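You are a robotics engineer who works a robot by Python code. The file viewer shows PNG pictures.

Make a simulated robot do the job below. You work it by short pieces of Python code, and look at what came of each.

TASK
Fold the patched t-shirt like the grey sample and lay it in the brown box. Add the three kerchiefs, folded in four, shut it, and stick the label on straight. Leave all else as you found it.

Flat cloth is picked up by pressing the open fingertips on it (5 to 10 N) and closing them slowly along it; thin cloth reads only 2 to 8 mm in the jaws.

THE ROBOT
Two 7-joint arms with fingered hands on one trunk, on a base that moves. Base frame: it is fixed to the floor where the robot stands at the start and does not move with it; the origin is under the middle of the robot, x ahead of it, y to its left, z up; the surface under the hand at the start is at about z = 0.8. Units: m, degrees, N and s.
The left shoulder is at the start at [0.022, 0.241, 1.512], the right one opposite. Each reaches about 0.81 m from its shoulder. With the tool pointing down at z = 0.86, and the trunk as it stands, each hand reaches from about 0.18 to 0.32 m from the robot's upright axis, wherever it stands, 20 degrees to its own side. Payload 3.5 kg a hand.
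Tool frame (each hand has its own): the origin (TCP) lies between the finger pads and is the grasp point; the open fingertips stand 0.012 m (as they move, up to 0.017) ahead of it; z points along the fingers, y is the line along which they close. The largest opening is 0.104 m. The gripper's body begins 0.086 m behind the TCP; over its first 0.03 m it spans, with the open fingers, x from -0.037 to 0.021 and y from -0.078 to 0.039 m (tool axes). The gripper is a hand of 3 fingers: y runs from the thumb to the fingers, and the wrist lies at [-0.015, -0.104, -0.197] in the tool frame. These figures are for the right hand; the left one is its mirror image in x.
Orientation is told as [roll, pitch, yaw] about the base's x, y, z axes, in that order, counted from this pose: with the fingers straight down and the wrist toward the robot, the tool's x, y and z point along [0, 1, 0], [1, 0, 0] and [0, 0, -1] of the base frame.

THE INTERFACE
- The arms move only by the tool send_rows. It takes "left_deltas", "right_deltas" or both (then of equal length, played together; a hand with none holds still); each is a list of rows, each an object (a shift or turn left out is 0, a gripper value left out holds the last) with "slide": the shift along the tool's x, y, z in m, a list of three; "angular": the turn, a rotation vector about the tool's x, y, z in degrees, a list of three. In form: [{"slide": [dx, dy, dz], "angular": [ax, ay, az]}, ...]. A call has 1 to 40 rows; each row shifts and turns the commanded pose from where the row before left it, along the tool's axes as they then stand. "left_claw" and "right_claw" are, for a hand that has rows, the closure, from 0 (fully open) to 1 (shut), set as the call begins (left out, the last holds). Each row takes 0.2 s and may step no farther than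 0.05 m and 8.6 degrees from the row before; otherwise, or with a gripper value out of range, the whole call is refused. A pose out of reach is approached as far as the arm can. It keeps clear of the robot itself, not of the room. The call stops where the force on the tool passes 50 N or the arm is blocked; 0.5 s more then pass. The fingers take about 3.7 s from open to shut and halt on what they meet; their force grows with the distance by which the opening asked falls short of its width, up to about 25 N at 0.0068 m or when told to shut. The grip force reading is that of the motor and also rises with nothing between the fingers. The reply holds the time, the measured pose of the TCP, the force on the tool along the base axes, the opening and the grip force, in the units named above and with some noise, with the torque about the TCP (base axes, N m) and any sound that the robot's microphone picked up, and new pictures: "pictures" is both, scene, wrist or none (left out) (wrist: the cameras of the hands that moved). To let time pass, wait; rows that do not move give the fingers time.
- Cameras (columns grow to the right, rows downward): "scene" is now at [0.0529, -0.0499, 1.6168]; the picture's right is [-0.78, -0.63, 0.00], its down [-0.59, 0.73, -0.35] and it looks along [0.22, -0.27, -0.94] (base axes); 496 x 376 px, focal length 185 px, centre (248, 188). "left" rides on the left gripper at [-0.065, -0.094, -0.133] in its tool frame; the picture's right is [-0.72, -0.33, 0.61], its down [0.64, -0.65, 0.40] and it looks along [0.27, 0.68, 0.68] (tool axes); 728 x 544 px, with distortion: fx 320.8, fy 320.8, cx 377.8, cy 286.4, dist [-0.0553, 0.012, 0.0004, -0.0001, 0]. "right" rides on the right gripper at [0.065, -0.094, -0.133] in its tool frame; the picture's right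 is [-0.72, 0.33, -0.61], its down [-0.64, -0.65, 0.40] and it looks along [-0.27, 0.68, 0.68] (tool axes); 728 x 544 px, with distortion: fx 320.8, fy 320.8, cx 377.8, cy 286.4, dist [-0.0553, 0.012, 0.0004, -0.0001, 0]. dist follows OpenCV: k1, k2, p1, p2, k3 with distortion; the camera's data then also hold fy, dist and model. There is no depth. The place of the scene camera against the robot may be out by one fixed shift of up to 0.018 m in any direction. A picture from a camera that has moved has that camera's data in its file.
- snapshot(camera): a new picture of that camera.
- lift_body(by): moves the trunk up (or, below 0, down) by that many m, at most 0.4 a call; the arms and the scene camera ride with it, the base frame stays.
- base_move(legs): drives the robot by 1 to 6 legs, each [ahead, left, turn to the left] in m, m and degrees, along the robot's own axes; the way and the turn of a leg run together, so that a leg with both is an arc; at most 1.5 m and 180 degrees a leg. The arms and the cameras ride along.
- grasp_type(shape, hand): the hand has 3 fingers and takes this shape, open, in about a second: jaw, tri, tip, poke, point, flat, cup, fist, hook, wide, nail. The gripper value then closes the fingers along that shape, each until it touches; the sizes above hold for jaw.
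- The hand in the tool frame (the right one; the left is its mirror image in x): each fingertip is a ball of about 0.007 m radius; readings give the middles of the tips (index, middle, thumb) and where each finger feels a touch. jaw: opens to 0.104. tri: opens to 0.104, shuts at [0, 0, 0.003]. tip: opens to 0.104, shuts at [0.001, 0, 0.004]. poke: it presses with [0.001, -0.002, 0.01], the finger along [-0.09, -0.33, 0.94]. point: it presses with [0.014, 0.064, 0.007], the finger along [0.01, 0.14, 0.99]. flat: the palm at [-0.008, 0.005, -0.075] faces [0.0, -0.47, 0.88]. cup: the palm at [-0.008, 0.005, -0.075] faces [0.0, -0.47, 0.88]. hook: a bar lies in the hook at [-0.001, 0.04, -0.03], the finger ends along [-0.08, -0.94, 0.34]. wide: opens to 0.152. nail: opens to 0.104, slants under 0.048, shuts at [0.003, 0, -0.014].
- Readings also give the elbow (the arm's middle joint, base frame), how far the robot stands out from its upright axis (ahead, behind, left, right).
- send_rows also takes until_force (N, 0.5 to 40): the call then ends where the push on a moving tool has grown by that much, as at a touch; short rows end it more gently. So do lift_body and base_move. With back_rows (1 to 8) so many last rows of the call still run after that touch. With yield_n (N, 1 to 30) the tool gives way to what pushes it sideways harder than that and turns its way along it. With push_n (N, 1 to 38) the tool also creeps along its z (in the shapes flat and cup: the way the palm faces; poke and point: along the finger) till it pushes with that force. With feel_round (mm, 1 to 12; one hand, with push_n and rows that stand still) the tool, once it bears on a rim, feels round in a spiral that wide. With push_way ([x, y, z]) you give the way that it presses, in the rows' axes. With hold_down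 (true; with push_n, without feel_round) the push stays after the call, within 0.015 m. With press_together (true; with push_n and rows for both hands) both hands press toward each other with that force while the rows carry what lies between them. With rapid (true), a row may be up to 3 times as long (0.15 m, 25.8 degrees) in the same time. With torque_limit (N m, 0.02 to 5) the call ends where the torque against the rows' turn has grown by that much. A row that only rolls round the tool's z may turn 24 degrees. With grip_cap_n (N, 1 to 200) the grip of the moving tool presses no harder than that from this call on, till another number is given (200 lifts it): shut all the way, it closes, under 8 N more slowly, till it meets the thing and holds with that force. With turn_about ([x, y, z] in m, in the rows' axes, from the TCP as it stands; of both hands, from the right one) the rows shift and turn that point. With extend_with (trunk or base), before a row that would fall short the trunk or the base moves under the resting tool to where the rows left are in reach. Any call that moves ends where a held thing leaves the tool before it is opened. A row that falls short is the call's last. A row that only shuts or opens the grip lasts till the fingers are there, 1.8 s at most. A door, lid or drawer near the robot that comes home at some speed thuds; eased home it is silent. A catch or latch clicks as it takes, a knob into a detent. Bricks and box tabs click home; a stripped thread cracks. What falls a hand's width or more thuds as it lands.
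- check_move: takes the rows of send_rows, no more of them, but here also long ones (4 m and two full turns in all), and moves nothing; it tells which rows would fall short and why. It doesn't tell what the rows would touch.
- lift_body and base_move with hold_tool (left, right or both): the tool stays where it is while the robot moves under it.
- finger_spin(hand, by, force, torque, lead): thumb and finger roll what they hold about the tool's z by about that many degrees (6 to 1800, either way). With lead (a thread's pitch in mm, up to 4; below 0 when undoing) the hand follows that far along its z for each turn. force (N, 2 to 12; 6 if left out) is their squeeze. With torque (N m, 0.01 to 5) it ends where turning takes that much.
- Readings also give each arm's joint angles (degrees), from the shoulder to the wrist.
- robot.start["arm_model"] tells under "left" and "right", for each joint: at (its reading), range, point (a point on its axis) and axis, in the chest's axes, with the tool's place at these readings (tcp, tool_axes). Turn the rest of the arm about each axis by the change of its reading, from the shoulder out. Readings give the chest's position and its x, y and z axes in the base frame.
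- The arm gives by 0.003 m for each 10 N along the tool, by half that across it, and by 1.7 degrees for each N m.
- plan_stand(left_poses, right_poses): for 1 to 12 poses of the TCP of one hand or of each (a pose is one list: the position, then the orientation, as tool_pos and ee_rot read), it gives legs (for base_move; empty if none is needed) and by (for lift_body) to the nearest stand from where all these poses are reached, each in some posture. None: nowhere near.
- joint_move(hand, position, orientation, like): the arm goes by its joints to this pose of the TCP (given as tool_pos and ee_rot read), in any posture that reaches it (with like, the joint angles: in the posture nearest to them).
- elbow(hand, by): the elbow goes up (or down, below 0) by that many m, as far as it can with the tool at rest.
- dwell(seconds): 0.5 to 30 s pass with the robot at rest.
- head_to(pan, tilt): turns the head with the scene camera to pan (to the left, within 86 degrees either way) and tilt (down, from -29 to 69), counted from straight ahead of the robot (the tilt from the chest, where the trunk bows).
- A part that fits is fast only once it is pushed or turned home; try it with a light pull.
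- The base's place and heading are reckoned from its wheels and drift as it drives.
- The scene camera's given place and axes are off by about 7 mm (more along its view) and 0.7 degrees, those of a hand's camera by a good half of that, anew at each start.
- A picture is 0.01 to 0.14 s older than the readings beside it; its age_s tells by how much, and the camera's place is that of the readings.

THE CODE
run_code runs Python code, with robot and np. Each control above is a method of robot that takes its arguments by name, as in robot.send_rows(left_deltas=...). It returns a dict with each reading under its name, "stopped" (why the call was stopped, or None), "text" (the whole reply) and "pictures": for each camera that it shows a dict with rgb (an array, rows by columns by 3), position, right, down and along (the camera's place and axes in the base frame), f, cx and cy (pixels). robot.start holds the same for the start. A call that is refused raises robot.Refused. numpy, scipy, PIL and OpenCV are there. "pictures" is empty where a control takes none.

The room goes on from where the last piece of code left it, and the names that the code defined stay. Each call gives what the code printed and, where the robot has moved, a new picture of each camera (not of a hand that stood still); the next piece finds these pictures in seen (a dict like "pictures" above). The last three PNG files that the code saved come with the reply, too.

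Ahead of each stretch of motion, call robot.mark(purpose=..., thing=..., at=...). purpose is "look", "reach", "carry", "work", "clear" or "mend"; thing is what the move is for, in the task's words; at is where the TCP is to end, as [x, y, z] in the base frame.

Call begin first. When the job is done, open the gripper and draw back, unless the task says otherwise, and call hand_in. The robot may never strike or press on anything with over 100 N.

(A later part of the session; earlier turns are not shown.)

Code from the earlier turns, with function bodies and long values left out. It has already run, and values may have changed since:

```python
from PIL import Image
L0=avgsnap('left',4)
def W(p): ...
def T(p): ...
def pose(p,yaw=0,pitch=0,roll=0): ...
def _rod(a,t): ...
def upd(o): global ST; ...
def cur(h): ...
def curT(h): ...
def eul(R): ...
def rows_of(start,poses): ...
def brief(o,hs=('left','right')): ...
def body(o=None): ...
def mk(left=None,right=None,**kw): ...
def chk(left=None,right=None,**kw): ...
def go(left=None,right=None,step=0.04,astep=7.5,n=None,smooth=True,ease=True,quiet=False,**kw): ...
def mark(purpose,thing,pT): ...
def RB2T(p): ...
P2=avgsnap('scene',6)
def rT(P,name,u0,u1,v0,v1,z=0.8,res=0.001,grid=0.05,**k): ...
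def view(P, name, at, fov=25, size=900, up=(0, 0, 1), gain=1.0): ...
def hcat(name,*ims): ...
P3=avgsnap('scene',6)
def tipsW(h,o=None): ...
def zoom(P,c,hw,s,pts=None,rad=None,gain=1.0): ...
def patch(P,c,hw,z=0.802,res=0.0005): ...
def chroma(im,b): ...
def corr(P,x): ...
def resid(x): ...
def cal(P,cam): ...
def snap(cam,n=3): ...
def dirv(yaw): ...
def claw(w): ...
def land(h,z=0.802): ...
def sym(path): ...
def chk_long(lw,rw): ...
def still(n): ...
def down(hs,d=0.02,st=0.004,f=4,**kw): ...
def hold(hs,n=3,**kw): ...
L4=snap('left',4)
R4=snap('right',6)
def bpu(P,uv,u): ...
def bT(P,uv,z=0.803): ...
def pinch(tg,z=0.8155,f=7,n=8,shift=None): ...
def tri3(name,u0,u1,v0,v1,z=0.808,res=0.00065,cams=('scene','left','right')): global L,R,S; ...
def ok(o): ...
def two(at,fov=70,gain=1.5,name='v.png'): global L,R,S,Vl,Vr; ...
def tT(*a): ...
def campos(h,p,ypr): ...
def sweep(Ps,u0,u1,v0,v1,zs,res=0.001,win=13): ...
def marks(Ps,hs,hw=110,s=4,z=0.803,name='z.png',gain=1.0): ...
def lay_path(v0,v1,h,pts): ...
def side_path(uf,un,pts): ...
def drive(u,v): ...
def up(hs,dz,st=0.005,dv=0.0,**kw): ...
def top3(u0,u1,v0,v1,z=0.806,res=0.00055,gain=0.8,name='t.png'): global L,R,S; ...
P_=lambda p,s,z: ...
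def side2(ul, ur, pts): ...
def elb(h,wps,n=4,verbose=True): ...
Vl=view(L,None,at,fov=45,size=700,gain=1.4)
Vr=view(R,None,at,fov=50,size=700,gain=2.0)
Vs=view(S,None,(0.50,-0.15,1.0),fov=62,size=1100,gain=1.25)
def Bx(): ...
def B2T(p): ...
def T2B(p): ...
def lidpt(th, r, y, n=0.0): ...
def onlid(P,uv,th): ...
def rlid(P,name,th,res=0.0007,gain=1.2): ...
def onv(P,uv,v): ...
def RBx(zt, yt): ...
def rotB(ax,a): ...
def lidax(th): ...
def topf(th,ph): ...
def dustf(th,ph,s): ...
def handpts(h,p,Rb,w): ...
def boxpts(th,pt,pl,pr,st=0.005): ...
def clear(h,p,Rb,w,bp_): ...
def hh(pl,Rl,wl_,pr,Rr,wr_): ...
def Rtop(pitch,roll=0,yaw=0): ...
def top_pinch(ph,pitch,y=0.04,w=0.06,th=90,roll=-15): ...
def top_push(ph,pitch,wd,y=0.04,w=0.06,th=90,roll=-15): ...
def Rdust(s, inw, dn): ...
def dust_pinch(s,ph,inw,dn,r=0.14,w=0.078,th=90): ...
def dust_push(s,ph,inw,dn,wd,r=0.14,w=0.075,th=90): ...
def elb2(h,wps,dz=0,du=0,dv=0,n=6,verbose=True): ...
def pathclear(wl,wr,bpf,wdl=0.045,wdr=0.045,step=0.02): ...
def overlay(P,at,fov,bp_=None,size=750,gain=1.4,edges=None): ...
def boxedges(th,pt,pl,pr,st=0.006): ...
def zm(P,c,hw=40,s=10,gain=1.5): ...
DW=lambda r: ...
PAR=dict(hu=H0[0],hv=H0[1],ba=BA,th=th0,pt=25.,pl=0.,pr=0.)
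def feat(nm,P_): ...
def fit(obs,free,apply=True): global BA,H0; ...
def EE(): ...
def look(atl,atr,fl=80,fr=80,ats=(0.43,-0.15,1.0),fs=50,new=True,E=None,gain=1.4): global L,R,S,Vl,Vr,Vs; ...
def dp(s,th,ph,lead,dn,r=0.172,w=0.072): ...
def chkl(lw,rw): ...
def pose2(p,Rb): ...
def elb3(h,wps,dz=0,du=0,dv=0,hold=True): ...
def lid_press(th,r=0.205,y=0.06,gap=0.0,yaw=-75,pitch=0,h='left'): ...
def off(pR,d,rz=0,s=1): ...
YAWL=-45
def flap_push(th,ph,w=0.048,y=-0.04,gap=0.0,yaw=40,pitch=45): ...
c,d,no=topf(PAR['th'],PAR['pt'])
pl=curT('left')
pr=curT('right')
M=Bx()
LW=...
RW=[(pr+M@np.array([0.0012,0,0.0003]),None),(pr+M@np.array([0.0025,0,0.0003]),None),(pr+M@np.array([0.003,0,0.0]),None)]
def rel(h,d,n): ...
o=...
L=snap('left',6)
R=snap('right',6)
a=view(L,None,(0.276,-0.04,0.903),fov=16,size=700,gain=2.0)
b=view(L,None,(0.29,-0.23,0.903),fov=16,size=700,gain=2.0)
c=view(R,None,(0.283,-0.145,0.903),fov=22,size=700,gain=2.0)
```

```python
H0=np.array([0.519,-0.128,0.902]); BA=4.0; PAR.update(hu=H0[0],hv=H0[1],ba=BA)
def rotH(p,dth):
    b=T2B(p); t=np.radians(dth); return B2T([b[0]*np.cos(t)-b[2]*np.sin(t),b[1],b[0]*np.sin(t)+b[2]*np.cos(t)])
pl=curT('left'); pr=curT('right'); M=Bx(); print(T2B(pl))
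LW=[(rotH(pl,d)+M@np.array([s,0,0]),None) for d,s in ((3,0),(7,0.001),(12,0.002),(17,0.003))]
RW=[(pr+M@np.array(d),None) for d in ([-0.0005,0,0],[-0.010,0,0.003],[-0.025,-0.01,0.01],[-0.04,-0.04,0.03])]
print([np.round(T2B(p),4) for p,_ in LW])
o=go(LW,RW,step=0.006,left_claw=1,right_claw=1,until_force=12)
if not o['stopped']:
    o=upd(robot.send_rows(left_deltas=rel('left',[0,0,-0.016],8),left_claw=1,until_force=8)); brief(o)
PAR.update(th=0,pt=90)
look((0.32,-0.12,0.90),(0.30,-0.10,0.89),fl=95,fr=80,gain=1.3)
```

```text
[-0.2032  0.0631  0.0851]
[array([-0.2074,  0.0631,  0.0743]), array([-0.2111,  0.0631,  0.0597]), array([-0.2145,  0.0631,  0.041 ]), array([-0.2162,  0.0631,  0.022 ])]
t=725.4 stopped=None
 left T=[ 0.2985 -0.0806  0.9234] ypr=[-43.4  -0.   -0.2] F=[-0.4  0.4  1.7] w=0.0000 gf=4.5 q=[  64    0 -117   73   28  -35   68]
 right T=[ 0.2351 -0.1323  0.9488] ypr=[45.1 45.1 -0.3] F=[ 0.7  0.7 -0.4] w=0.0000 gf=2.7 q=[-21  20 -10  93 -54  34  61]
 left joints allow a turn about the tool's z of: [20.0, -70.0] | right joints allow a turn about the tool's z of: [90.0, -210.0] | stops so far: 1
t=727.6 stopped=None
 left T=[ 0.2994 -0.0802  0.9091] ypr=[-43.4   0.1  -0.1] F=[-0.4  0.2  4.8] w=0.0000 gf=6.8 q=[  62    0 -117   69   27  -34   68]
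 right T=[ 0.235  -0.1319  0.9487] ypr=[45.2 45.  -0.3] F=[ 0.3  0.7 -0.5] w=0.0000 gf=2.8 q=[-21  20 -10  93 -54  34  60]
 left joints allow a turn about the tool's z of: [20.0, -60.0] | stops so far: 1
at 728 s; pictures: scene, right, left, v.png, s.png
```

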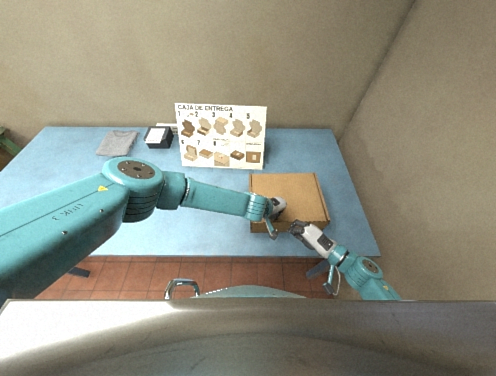

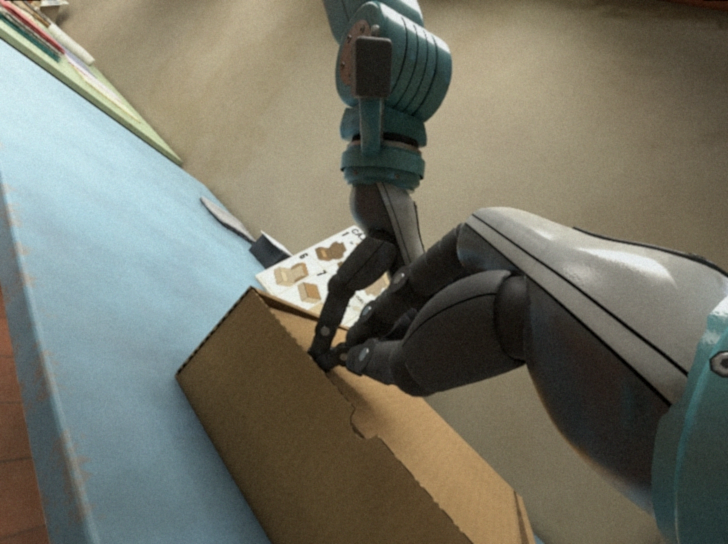

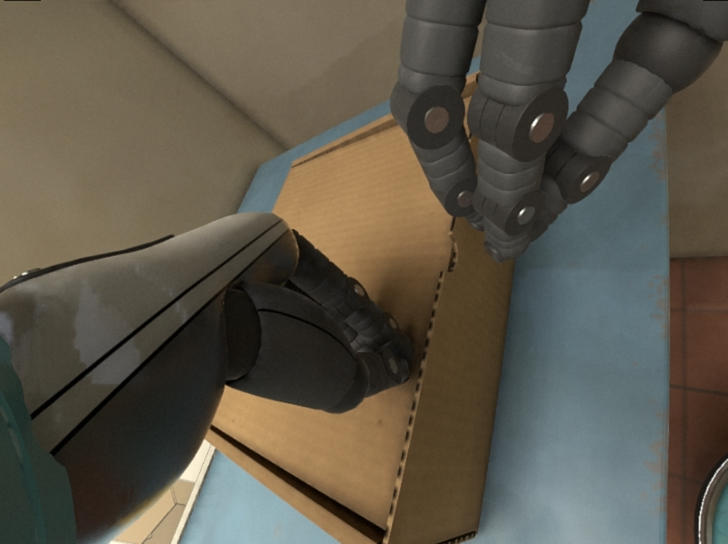

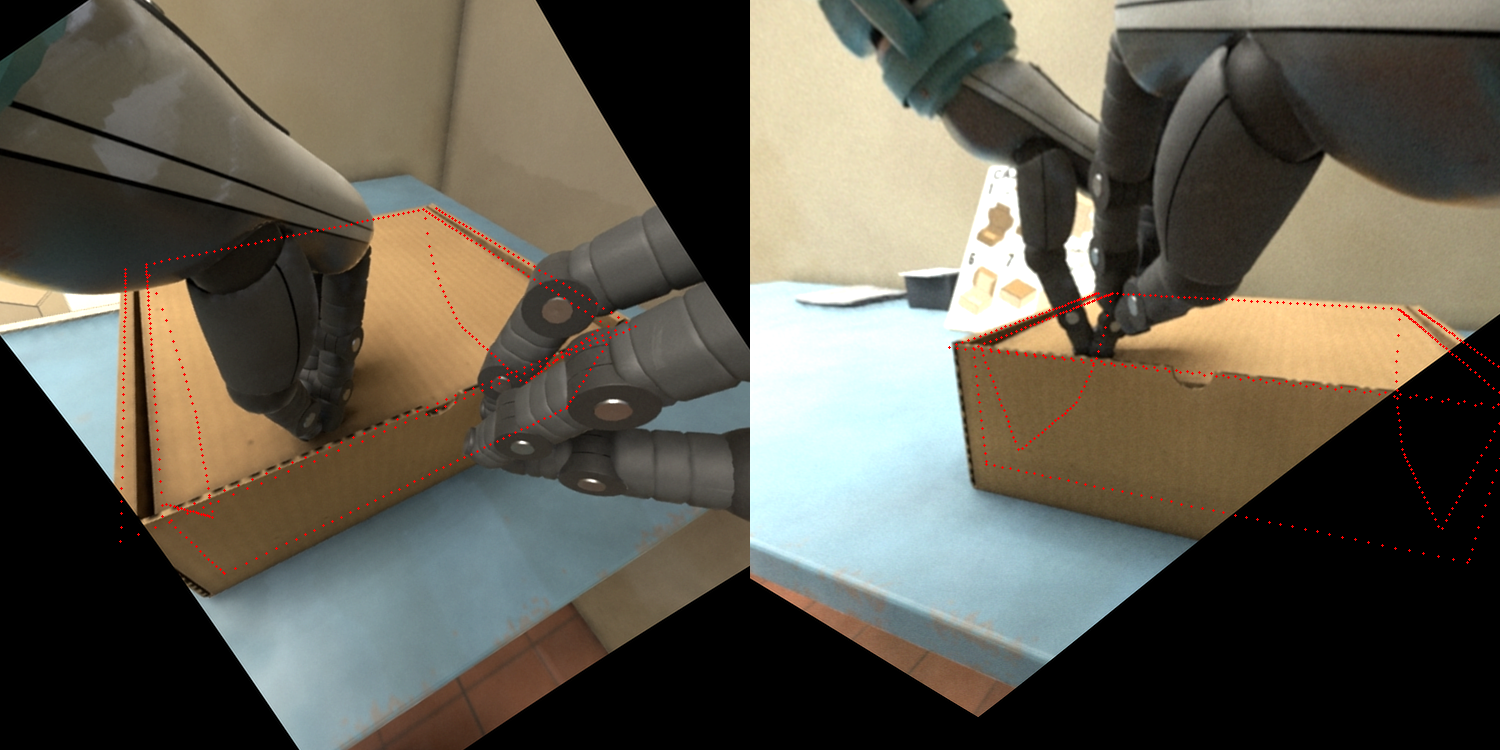

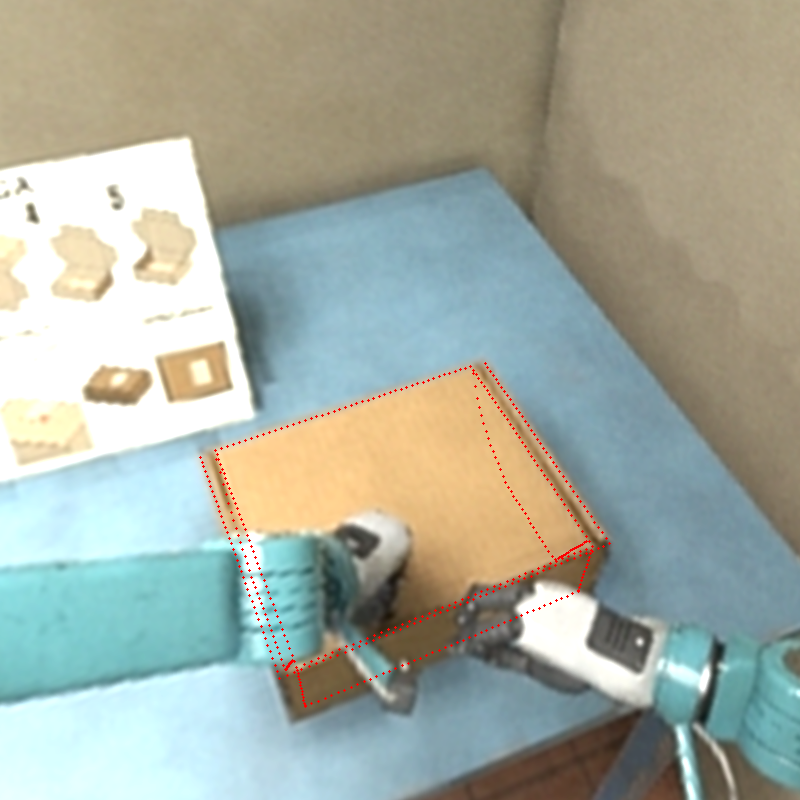

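```python
S=snap('scene',6)
ims=[]
for P in (P3,P2,S,R):
    rT(P,'t.png',0.12,0.56,-0.58,0.08,z=0.801,res=0.0012,gain=1.1); ims.append(np.array(Image.open('t.png')))
Image.fromarray(np.vstack([np.hstack(ims[:2]),np.hstack(ims[2:])])).resize((1650,1100),Image.LANCZOS).save('t2.png')
```

```text
at 728 s; pictures: t.png, t2.png
```

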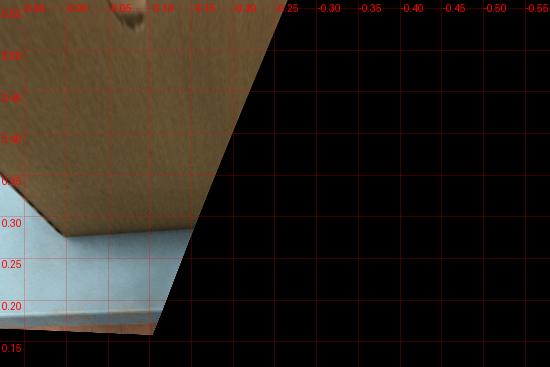

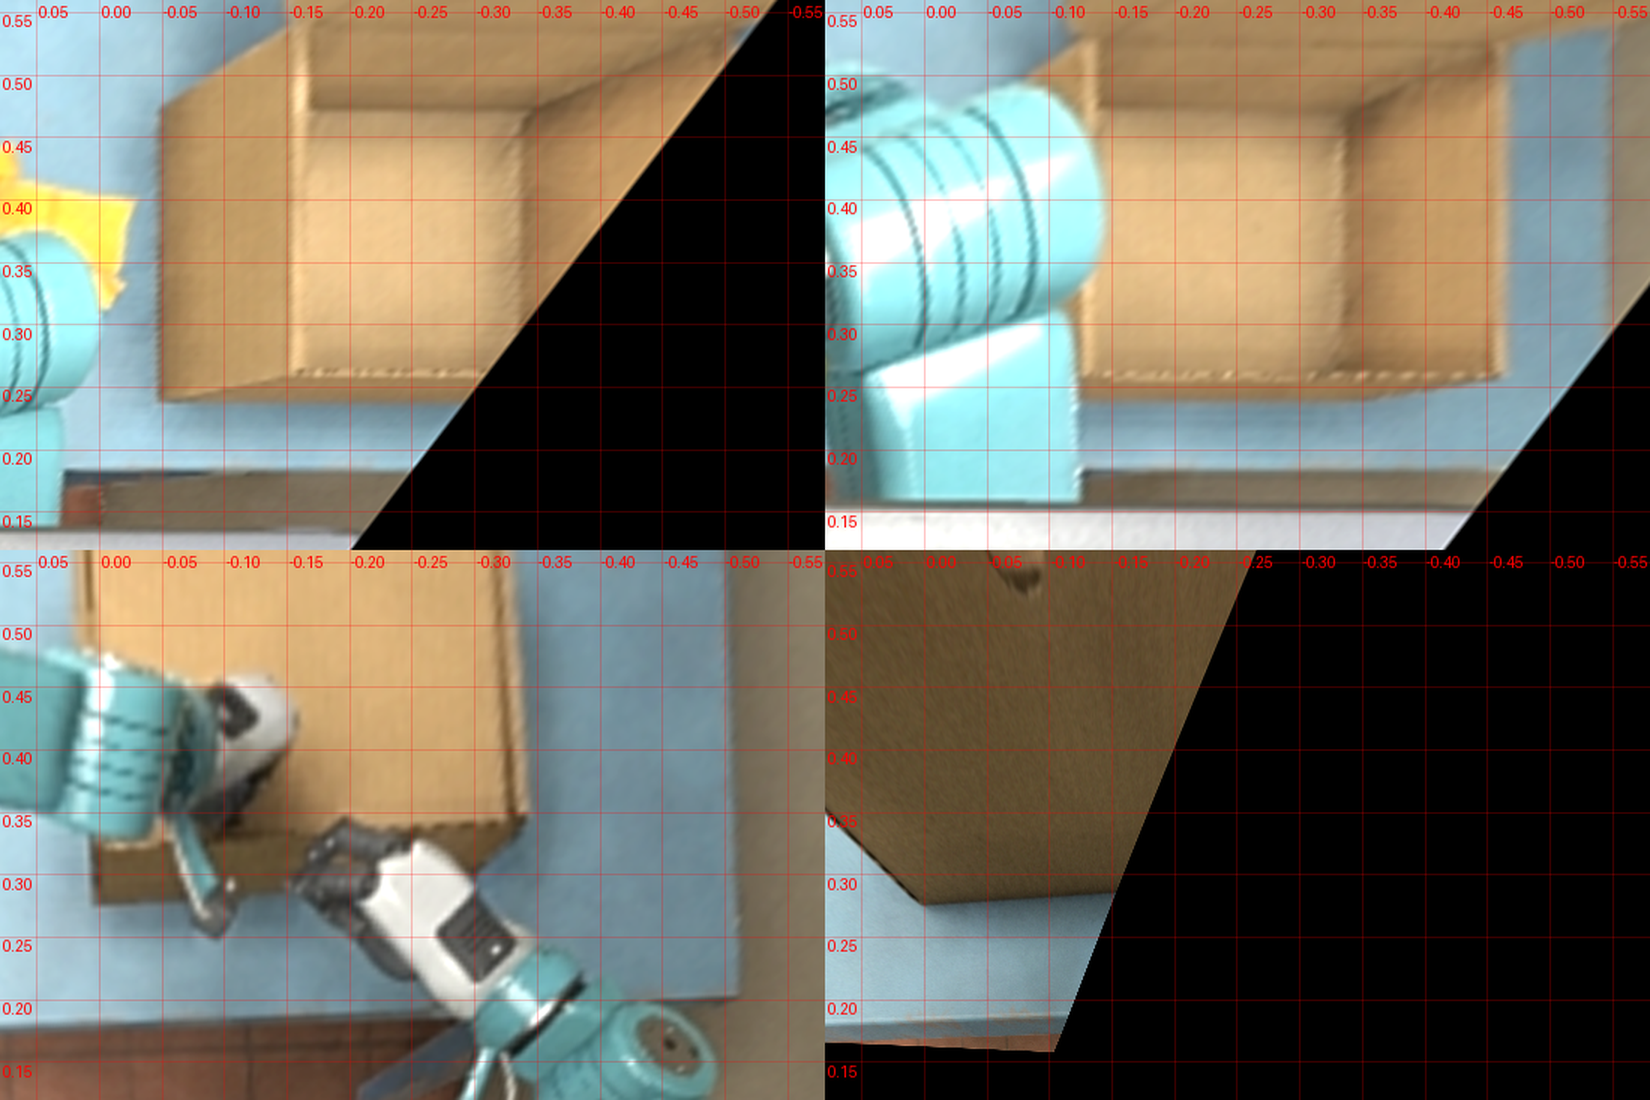

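```python
a=view(L4,None,(0.81,0.49,0.85),fov=28,size=900,gain=1.3); b=view(R4,None,(0.81,0.49,0.85),fov=28,size=900,gain=1.2); hcat('a.png',a,b); A4,B4=a,b
c=view(R,None,(0.79,0.55,0.85),fov=18,size=900,gain=1.5); d=view(L0,None,(0.81,0.49,0.85),fov=16,size=900,gain=1.4); hcat('b.png',c,d)
```

```text
at 728 s; pictures: a.png, b.png
```

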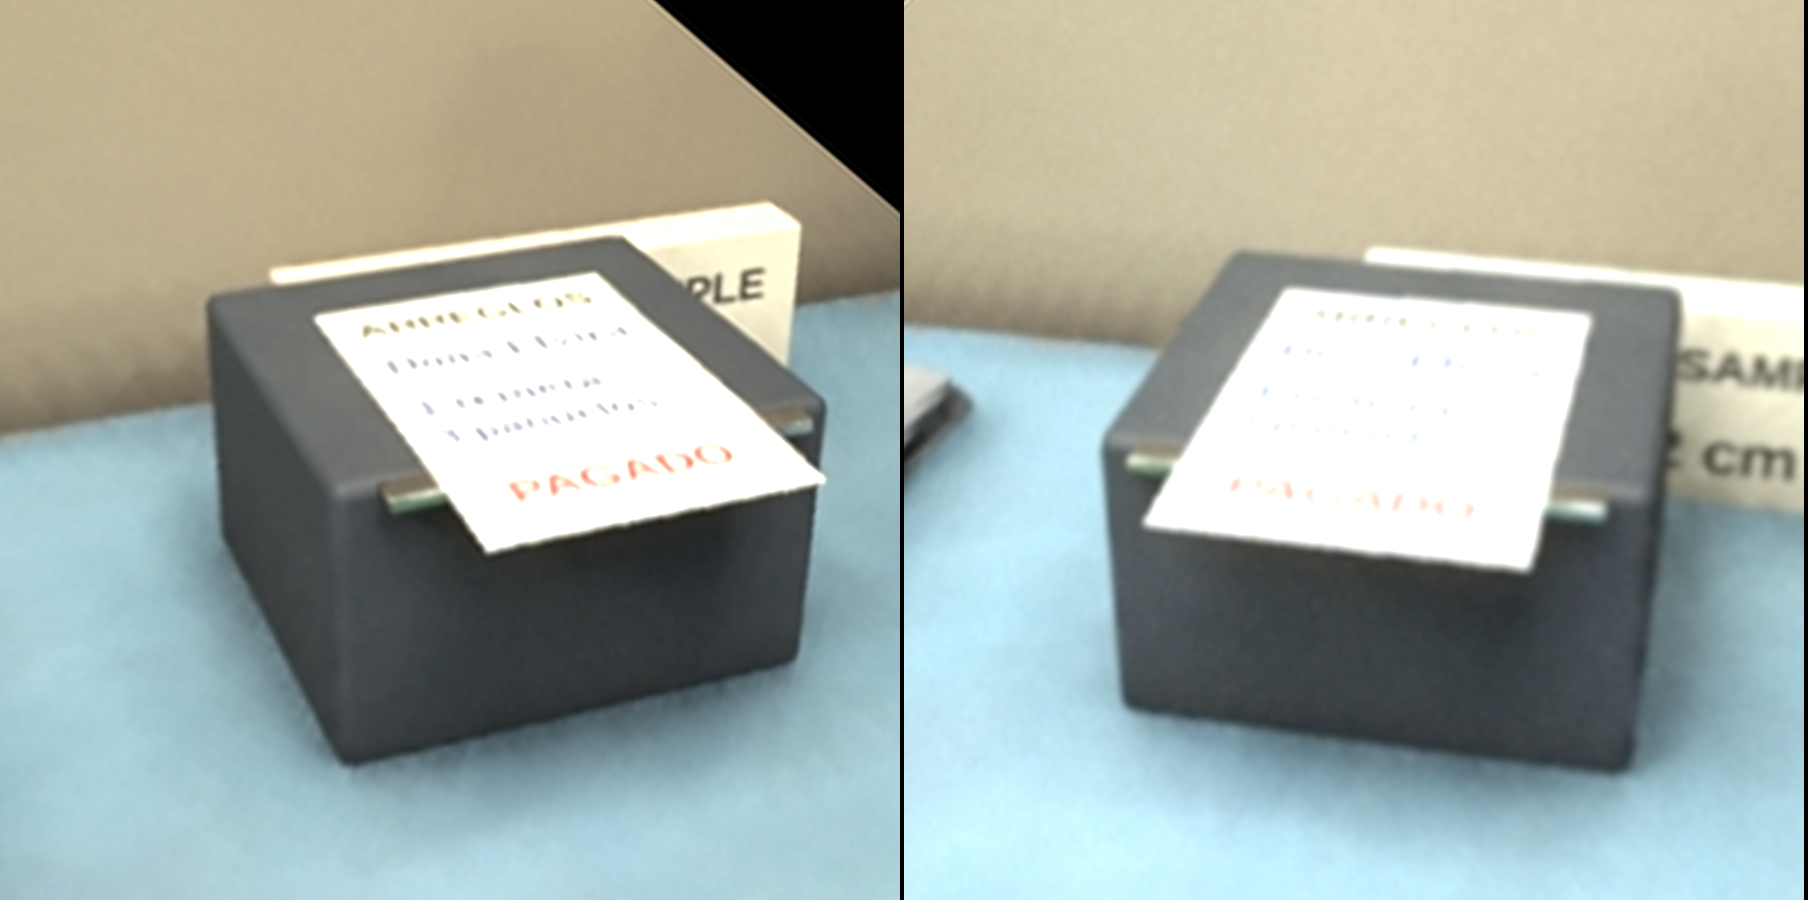

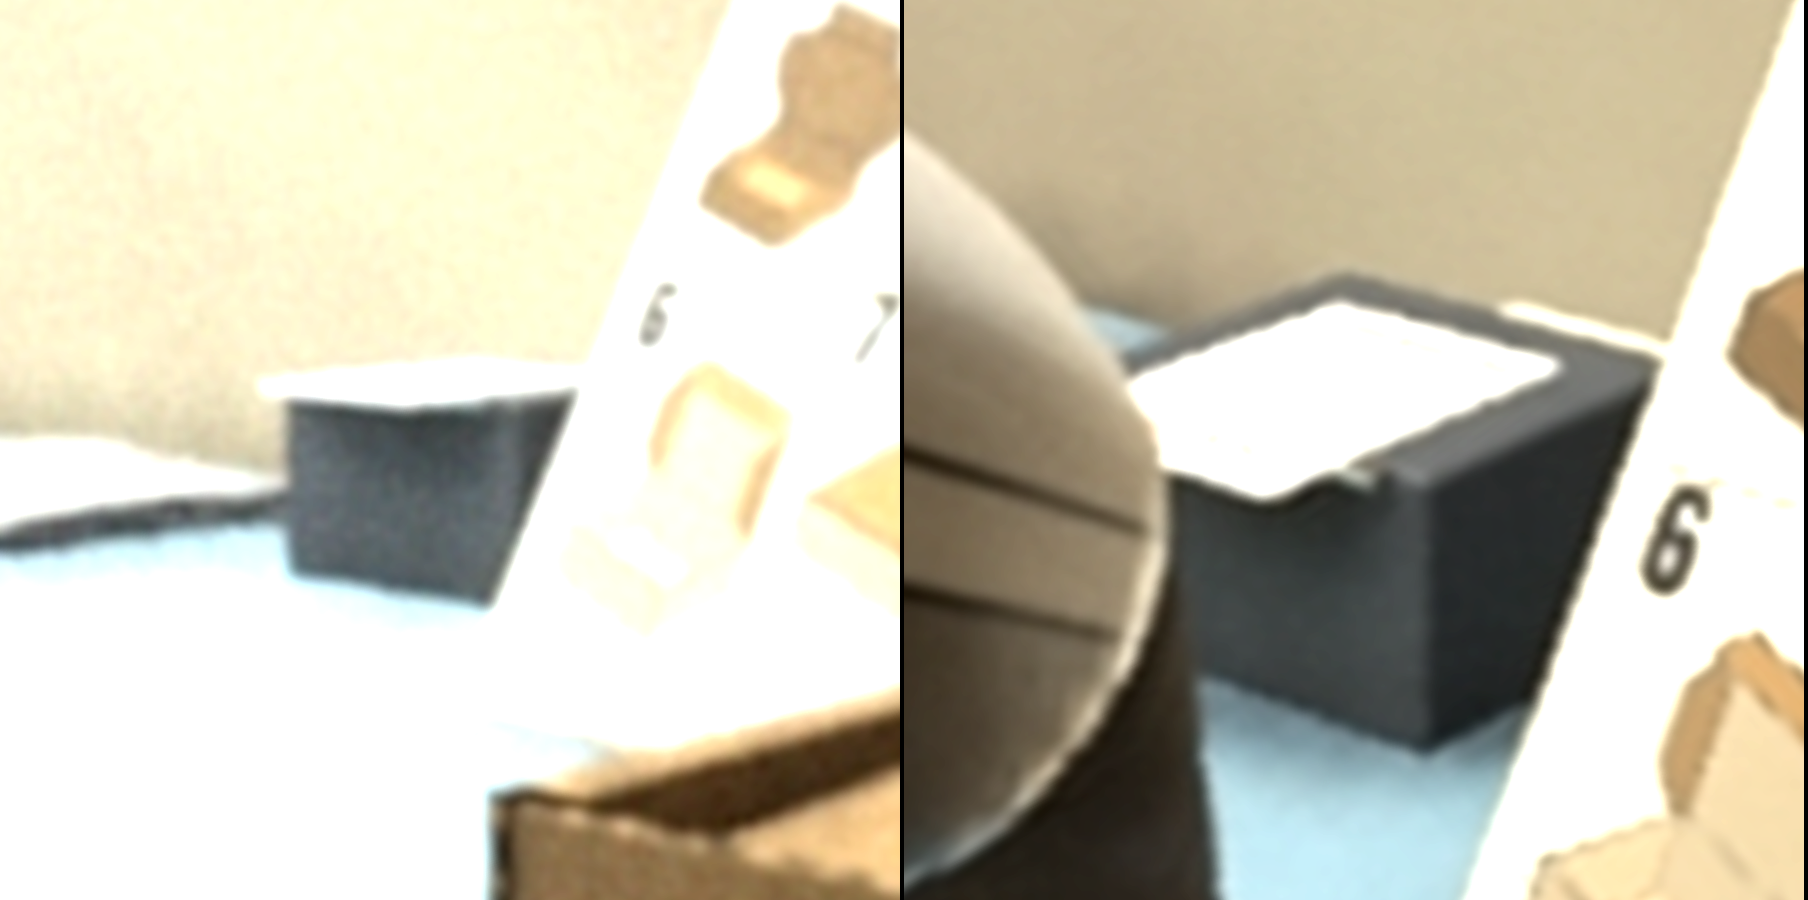

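```python
pts={'nearL':((487,549),(1145-904,523)),'nearR':((826,482),(1533-904,570)),'farL':((314,318),(1287-904,290)),'farR':((598,274),(1592-904,316)),'lipL':((390,500),(1128-904,456)),'lipR':((812,420),(1608-904,505)),'botL':((345,763),(1123-904,708)),'botR':((797,657),(1632-904,770))}
Q={}
for k,(a,b) in pts.items(): Q[k]=tT((A4,a),(B4,b)); print(k,Q[k])
print('len',np.linalg.norm(Q['nearL'][0]-Q['farL'][0]),np.linalg.norm(Q['nearR'][0]-Q['farR'][0]),'wid',np.linalg.norm(Q['nearL'][0]-Q['nearR'][0]),np.linalg.norm(Q['farL'][0]-Q['farR'][0]))
rT(S,'t.png',0.6,1.0,0.3,0.9,z=0.862,res=0.0008)
for h,yaw in (('left',0),('right',0)):
    for pit in (50,65):
        P_=[pose((0.755,0.53,0.862),yaw,pit,0),pose((0.68,0.53,0.90),yaw,pit,0)]
        print(h,pit,robot.plan_stand(**{h+'_poses':P_})['text'].replace('\n',' '))
```

```text
nearL (array([0.726 , 0.5135, 0.8755]), [array([0. , 0.1]), array([ 0. , -0.1])])
nearR (array([0.7277, 0.4366, 0.8743]), [array([0.1, 0.5]), array([ 0.1, -0.6])])
farL (array([0.8412, 0.5143, 0.8762]), [array([-0.1, -1.1]), array([-0.1,  1. ])])
farR (array([0.8409, 0.4375, 0.8767]), [array([-0.1, -1.2]), array([-0.2,  1.3])])
lipL (array([0.7502, 0.5253, 0.876 ]), [array([-0.1, -0.9]), array([-0.1,  0.9])])
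lipR (array([0.7535, 0.425 , 0.8747]), [array([-0.3, -2. ]), array([-0.3,  2.2])])
botL (array([0.7592, 0.5341, 0.8033]), [array([0.4, 2. ]), array([ 0.4, -1.9])])
botR (array([0.7631, 0.4156, 0.8017]), [array([-0.3, -1.3]), array([-0.2,  1.5])])
len 0.11520490440949115 0.11322901571593738 wid 0.07692814829436619 0.07680221350976804
left 50 legs: [[0.15, 0.225, 0.0]] by: -0.3
left 65 legs: [[0.15, 0.15, 0.0], [0.0, 0.0, -15.0]] by: -0.3
right 50 legs: [[0.15, 0.375, 0.0], [0.0, 0.0, 30.0]] by: -0.3
right 65 legs: [[0.15, 0.45, 0.0], [0.0, 0.0, 30.0]] by: -0.3
at 728 s; pictures: scene, t.png
```

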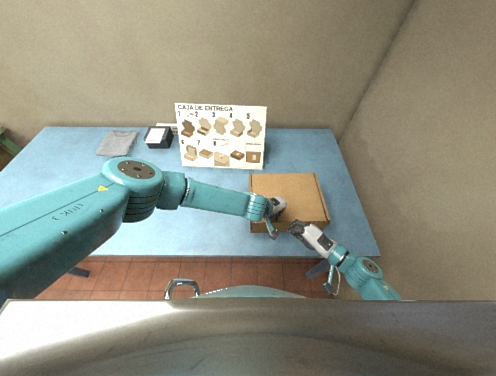

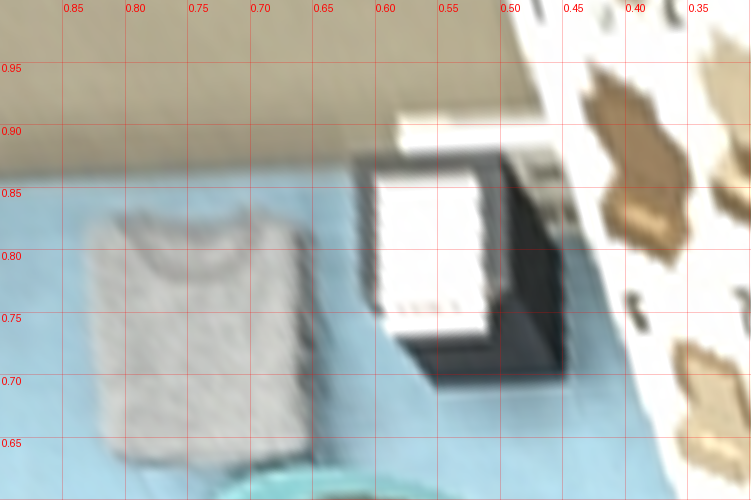

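```python
pl=curT('left'); pr=curT('right')
mark('mend','brown box',pl+[-0.03,-0.006,0])
LW=[(pl+[-0.015,-0.003,-0.0008],None),(pl+[-0.031,-0.007,-0.0008],None)]
RW=[((0.235,-0.19,0.975),(45,40,0)),((0.25,-0.23,1.01),(45,32,0))]
o=chk(LW,RW,step=0.012)
if ok(o):
    o=go(LW,RW,step=0.012,left_claw=1,right_claw=1)
    H0=H0+[-0.028,-0.006,0]; PAR.update(hu=H0[0],hv=H0[1])
    look((0.32,-0.12,0.90),(0.34,-0.13,0.89),fl=95,fr=80,gain=1.3)
```

```text
10 rows: every row is in reach
left fingertips at the last pose, as now bent (base frame): [[0.206, -0.192, 0.902], [0.222, -0.186, 0.902], [0.21, -0.182, 0.904]]
right fingertips at the last pose, as now bent (base frame): [[0.139, -0.303, 1.008], [0.143, -0.32, 1.008], [0.133, -0.312, 1.004]]
t=730.1 stopped=None
 left T=[ 0.2693 -0.0871  0.9085] ypr=[-43.3   0.1   0. ] F=[2.6 0.4 5.3] w=0.0000 gf=6.8 q=[  60    0 -116   75   21  -39   71]
 right T=[ 0.2492 -0.2298  1.0094] ypr=[45.  32.2  0.1] F=[0.7 0.4 0. ] w=0.0000 gf=3.1 q=[-23  51 -12 109 -57  18  91]
 left joints allow a turn about the tool's z of: [30.0, -60.0] | right joints allow a turn about the tool's z of: [160.0, -230.0] | stops so far: 1
at 731 s; pictures: scene, right, left, v.png, s.png
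```

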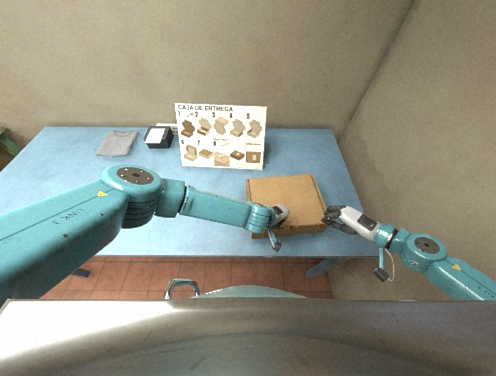

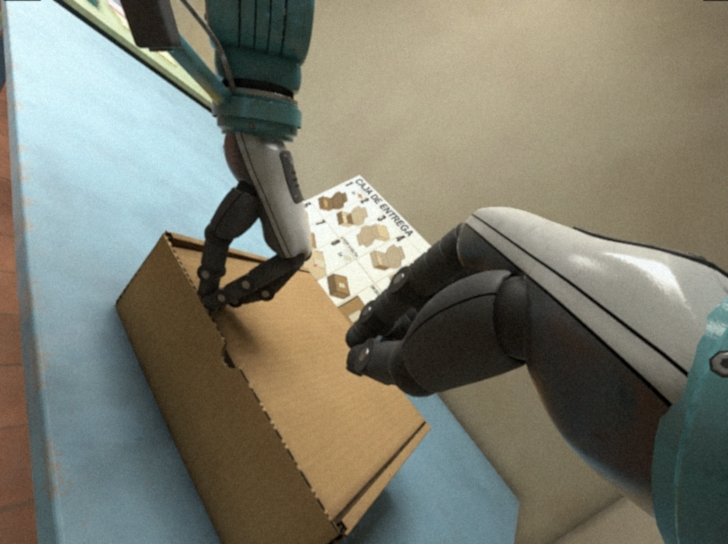

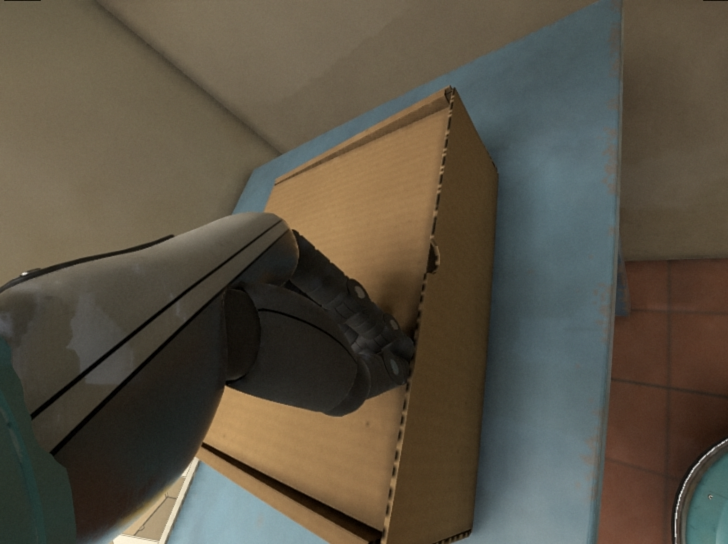

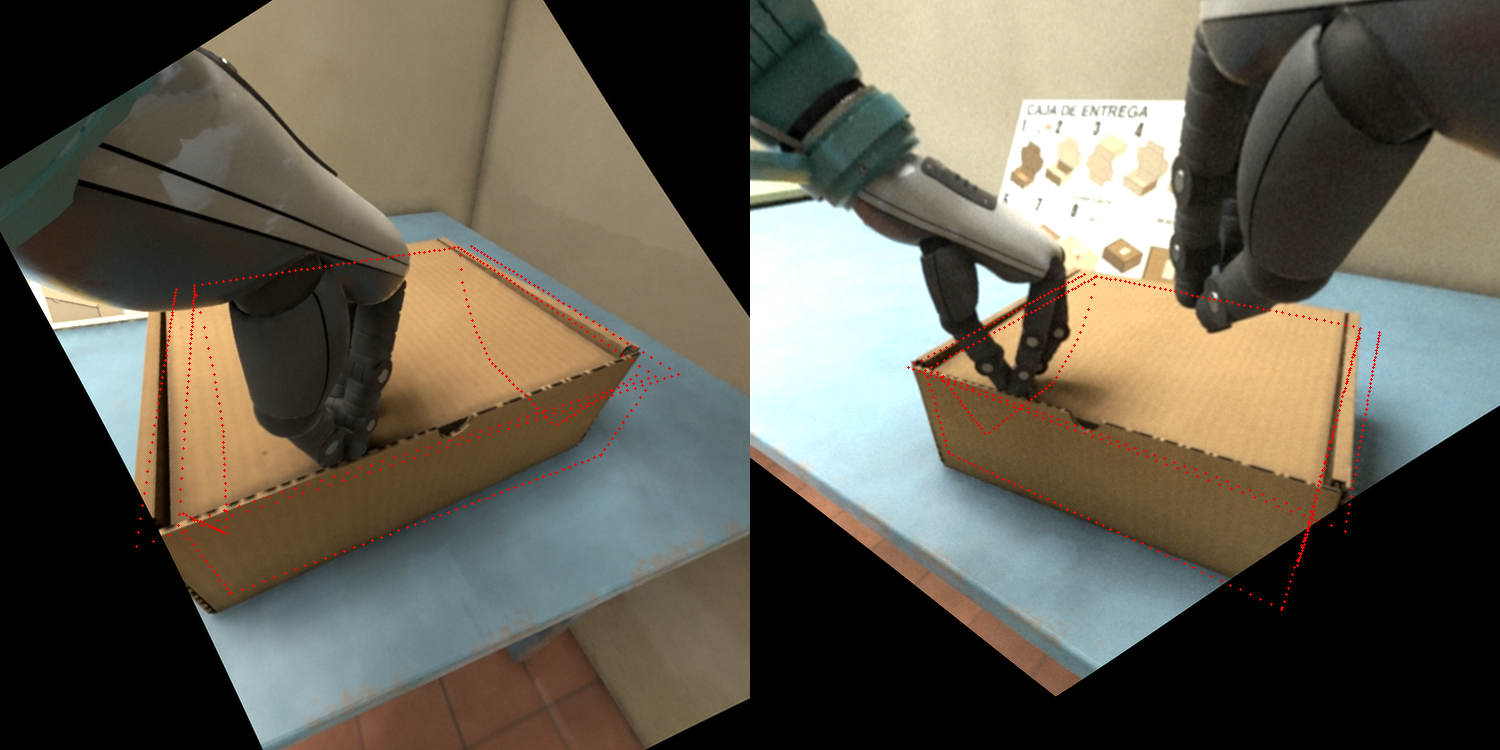

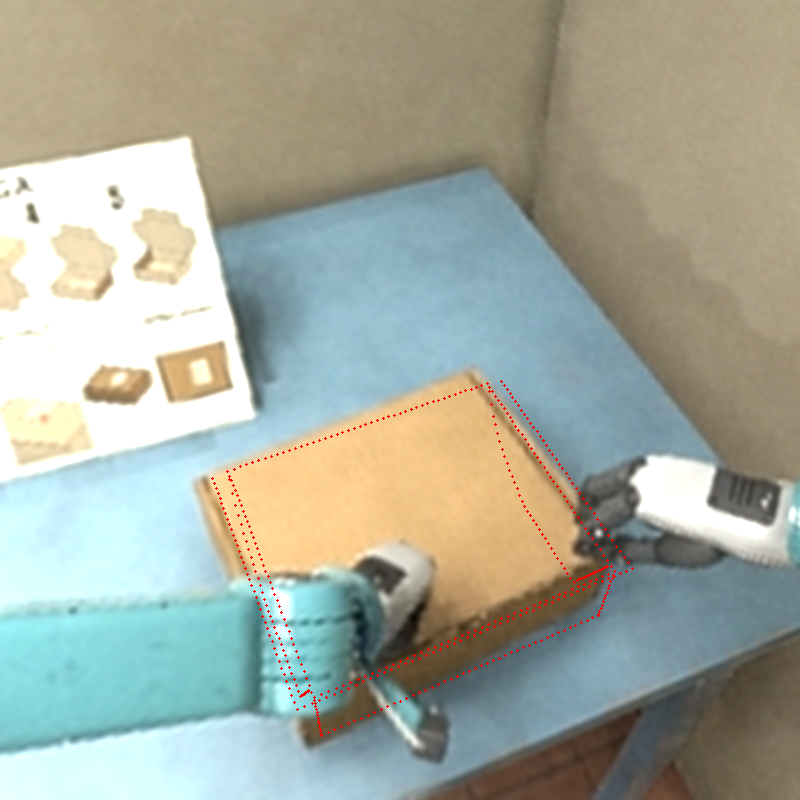

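```python
body()
pl=curT('left')
mark('reach','label',(0.735,0.54,0.876))
LW=[(pl+[0.002,0,0.025],None),((0.30,0.04,0.99),(-25,18,0)),((0.35,0.30,0.98),(12,45,0)),((0.376,0.438,0.955),(27,56,0))]
elb2('left',LW); o=chk(LW,None,step=0.04)
if ok(o):
    o=go(LW,None,step=0.035,left_claw=claw(0.036))
    S=snap('scene',5);R=snap('right',3)
    hcat('v.png',view(R,None,(0.36,-0.13,0.89),fov=75,size=800,gain=1.3),view(S,None,(0.38,-0.13,0.88),fov=36,size=800,gain=1.1))
```

```text
base T [-0.104  0.002  0.   ] hd 2.2 chest T [-0.099  0.002  1.422] axes [[0.9302, -0.3666, -0.0186], [0.3666, 0.9304, -0.0001], [0.0173, -0.0067, 0.9998]] travel [-0.516, 0.238] out [0.42, 0.24, 0.3, 0.55] elbows [0.165 0.23  1.255] [-0.114 -0.472  1.234]
Traceback (most recent call last):
  File "code228", line 6, in <module>
    elb2('left',LW); o=chk(LW,None,step=0.04)
    ~~~~^^^^^^^^^^^
  File "code186", line 6, in elb2
    p1=W(p); R1=o_ if np.ndim(o_)==2 else RT(*o_); rv=Rot.from_matrix(R1@R0.T).as_rotvec()
                                          ~~^^^^^
TypeError: RT() argument after * must be an iterable, not NoneType
at 731 s; pictures: none, as the robot has not moved
```

```python
LW=[(pl+[0.002,0,0.025],cur('left')[1]),((0.30,0.04,0.99),(-25,18,0)),((0.35,0.30,0.98),(12,45,0)),((0.376,0.438,0.955),(27,56,0))]
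elb2('left',LW); o=chk(LW,None,step=0.04)
if ok(o):
    o=go(LW,None,step=0.035,left_claw=claw(0.036))
    S=snap('scene',5);R=snap('right',3)
    hcat('v.png',view(R,None,(0.36,-0.13,0.89),fov=75,size=800,gain=1.3),view(S,None,(0.38,-0.13,0.88),fov=36,size=800,gain=1.1))
```

```text
[ 0.271 -0.087  0.934] elbow [0.174 0.237 1.27 ] wrist [ 0.205 -0.004  1.131] q [  63    2 -115   80   24  -42   71] err 0.0
[0.3  0.04 0.99] elbow [0.13  0.375 1.259] wrist [0.161 0.121 1.145] q [  57   29 -107  107  -12  -57   92] err 0.0
[0.35 0.3  0.98] elbow [0.042 0.447 1.24 ] wrist [0.138 0.27  1.046] q [  39   47 -100   93  -50  -76  129] err 0.0
[0.376 0.438 0.955] elbow [0.041 0.423 1.215] wrist [0.171 0.351 0.979] q [ 35  41 -97  63 -52 -79 148] err 0.0
15 rows: every row is in reach
left fingertips at the last pose, as now bent (base frame): [[0.523, 0.246, 0.952], [0.521, 0.262, 0.951], [0.517, 0.253, 0.946]]
t=734.6 stopped=None
 left T=[0.374  0.4381 0.9527] ypr=[27.1 56.  -0.1] F=[-0.1  0.2 -0.6] w=0.0350 gf=0.1 q=[ 35  41 -96  63 -52 -79 148]
 left joints allow a turn about the tool's z of: [130.0, -310.0] | stops so far: 1
at 735 s; pictures: scene, left, v.png
```

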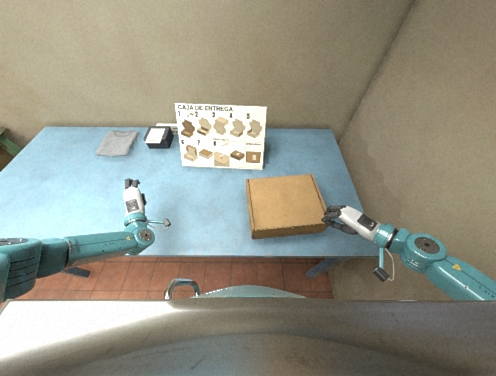

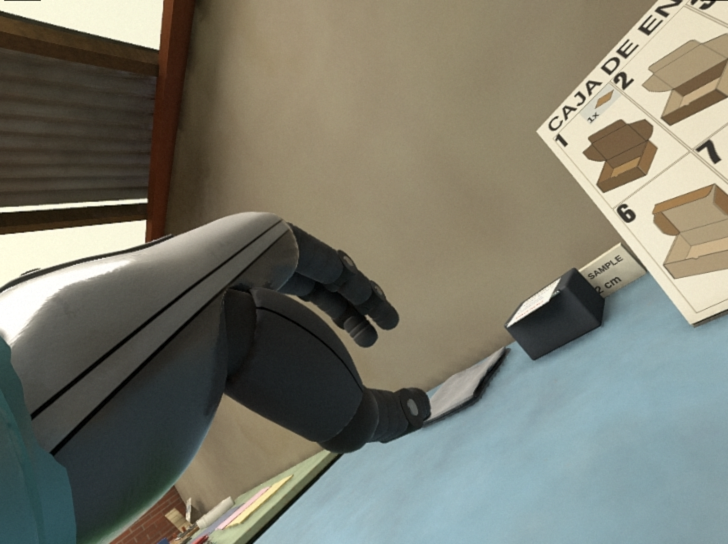

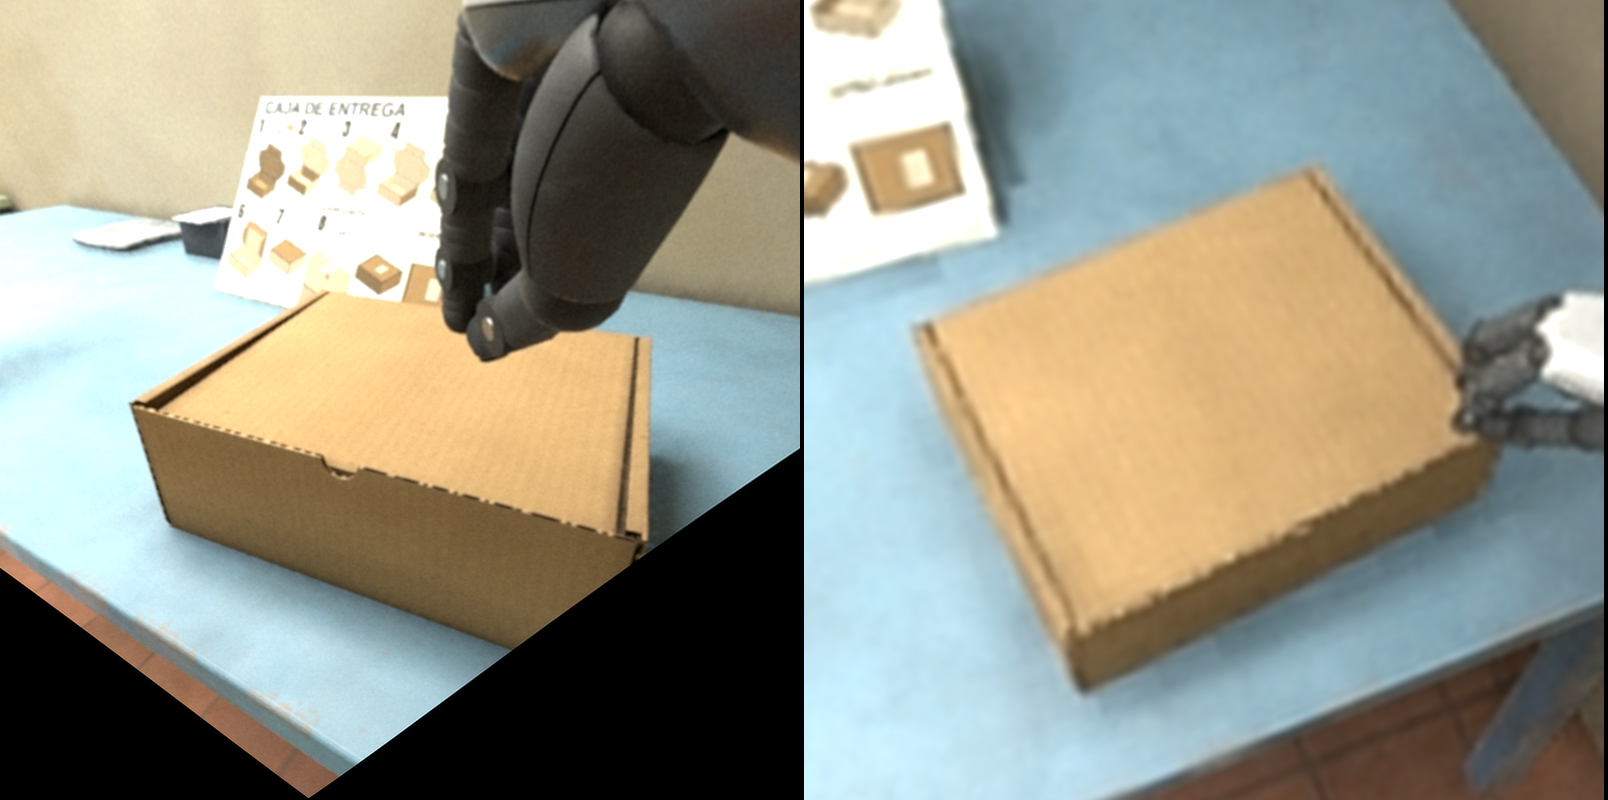

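```python
elb3('right',[],-0.09,0.012,0); elb3('right',[],-0.17,0.032,0); elb3('left',[],-0.17,0.032,0)
rT(S,'t.png',0.2,0.56,-0.34,0.08,z=0.902,res=0.0007); a=np.array(Image.open('t.png')); rT(R,'t.png',0.2,0.56,-0.34,0.08,z=0.902,res=0.0007); hcat('t.png',a,np.array(Image.open('t.png')))
L=snap('left',5); Vl=view(L,'a.png',(0.8,0.52,0.85),fov=26,size=900,gain=1.5)
```

```text
[ 0.249 -0.23   1.01 ] elbow [-0.09  -0.522  1.231] wrist [ 0.123 -0.378  1.121] q [-37  69   0 127 -53   6 102] err 0.0
[ 0.249 -0.23   1.01 ] elbow [-0.103 -0.527  1.191] wrist [ 0.123 -0.378  1.121] q [-64  68  36 141 -87  11 146] err 0.0002
[0.374 0.438 0.953] elbow [0.025 0.517 1.15 ] wrist [0.169 0.351 0.976] q [ 44  69 -93 112 -47 -85 125] err 0.0
at 735 s; pictures: t.png, a.png
```

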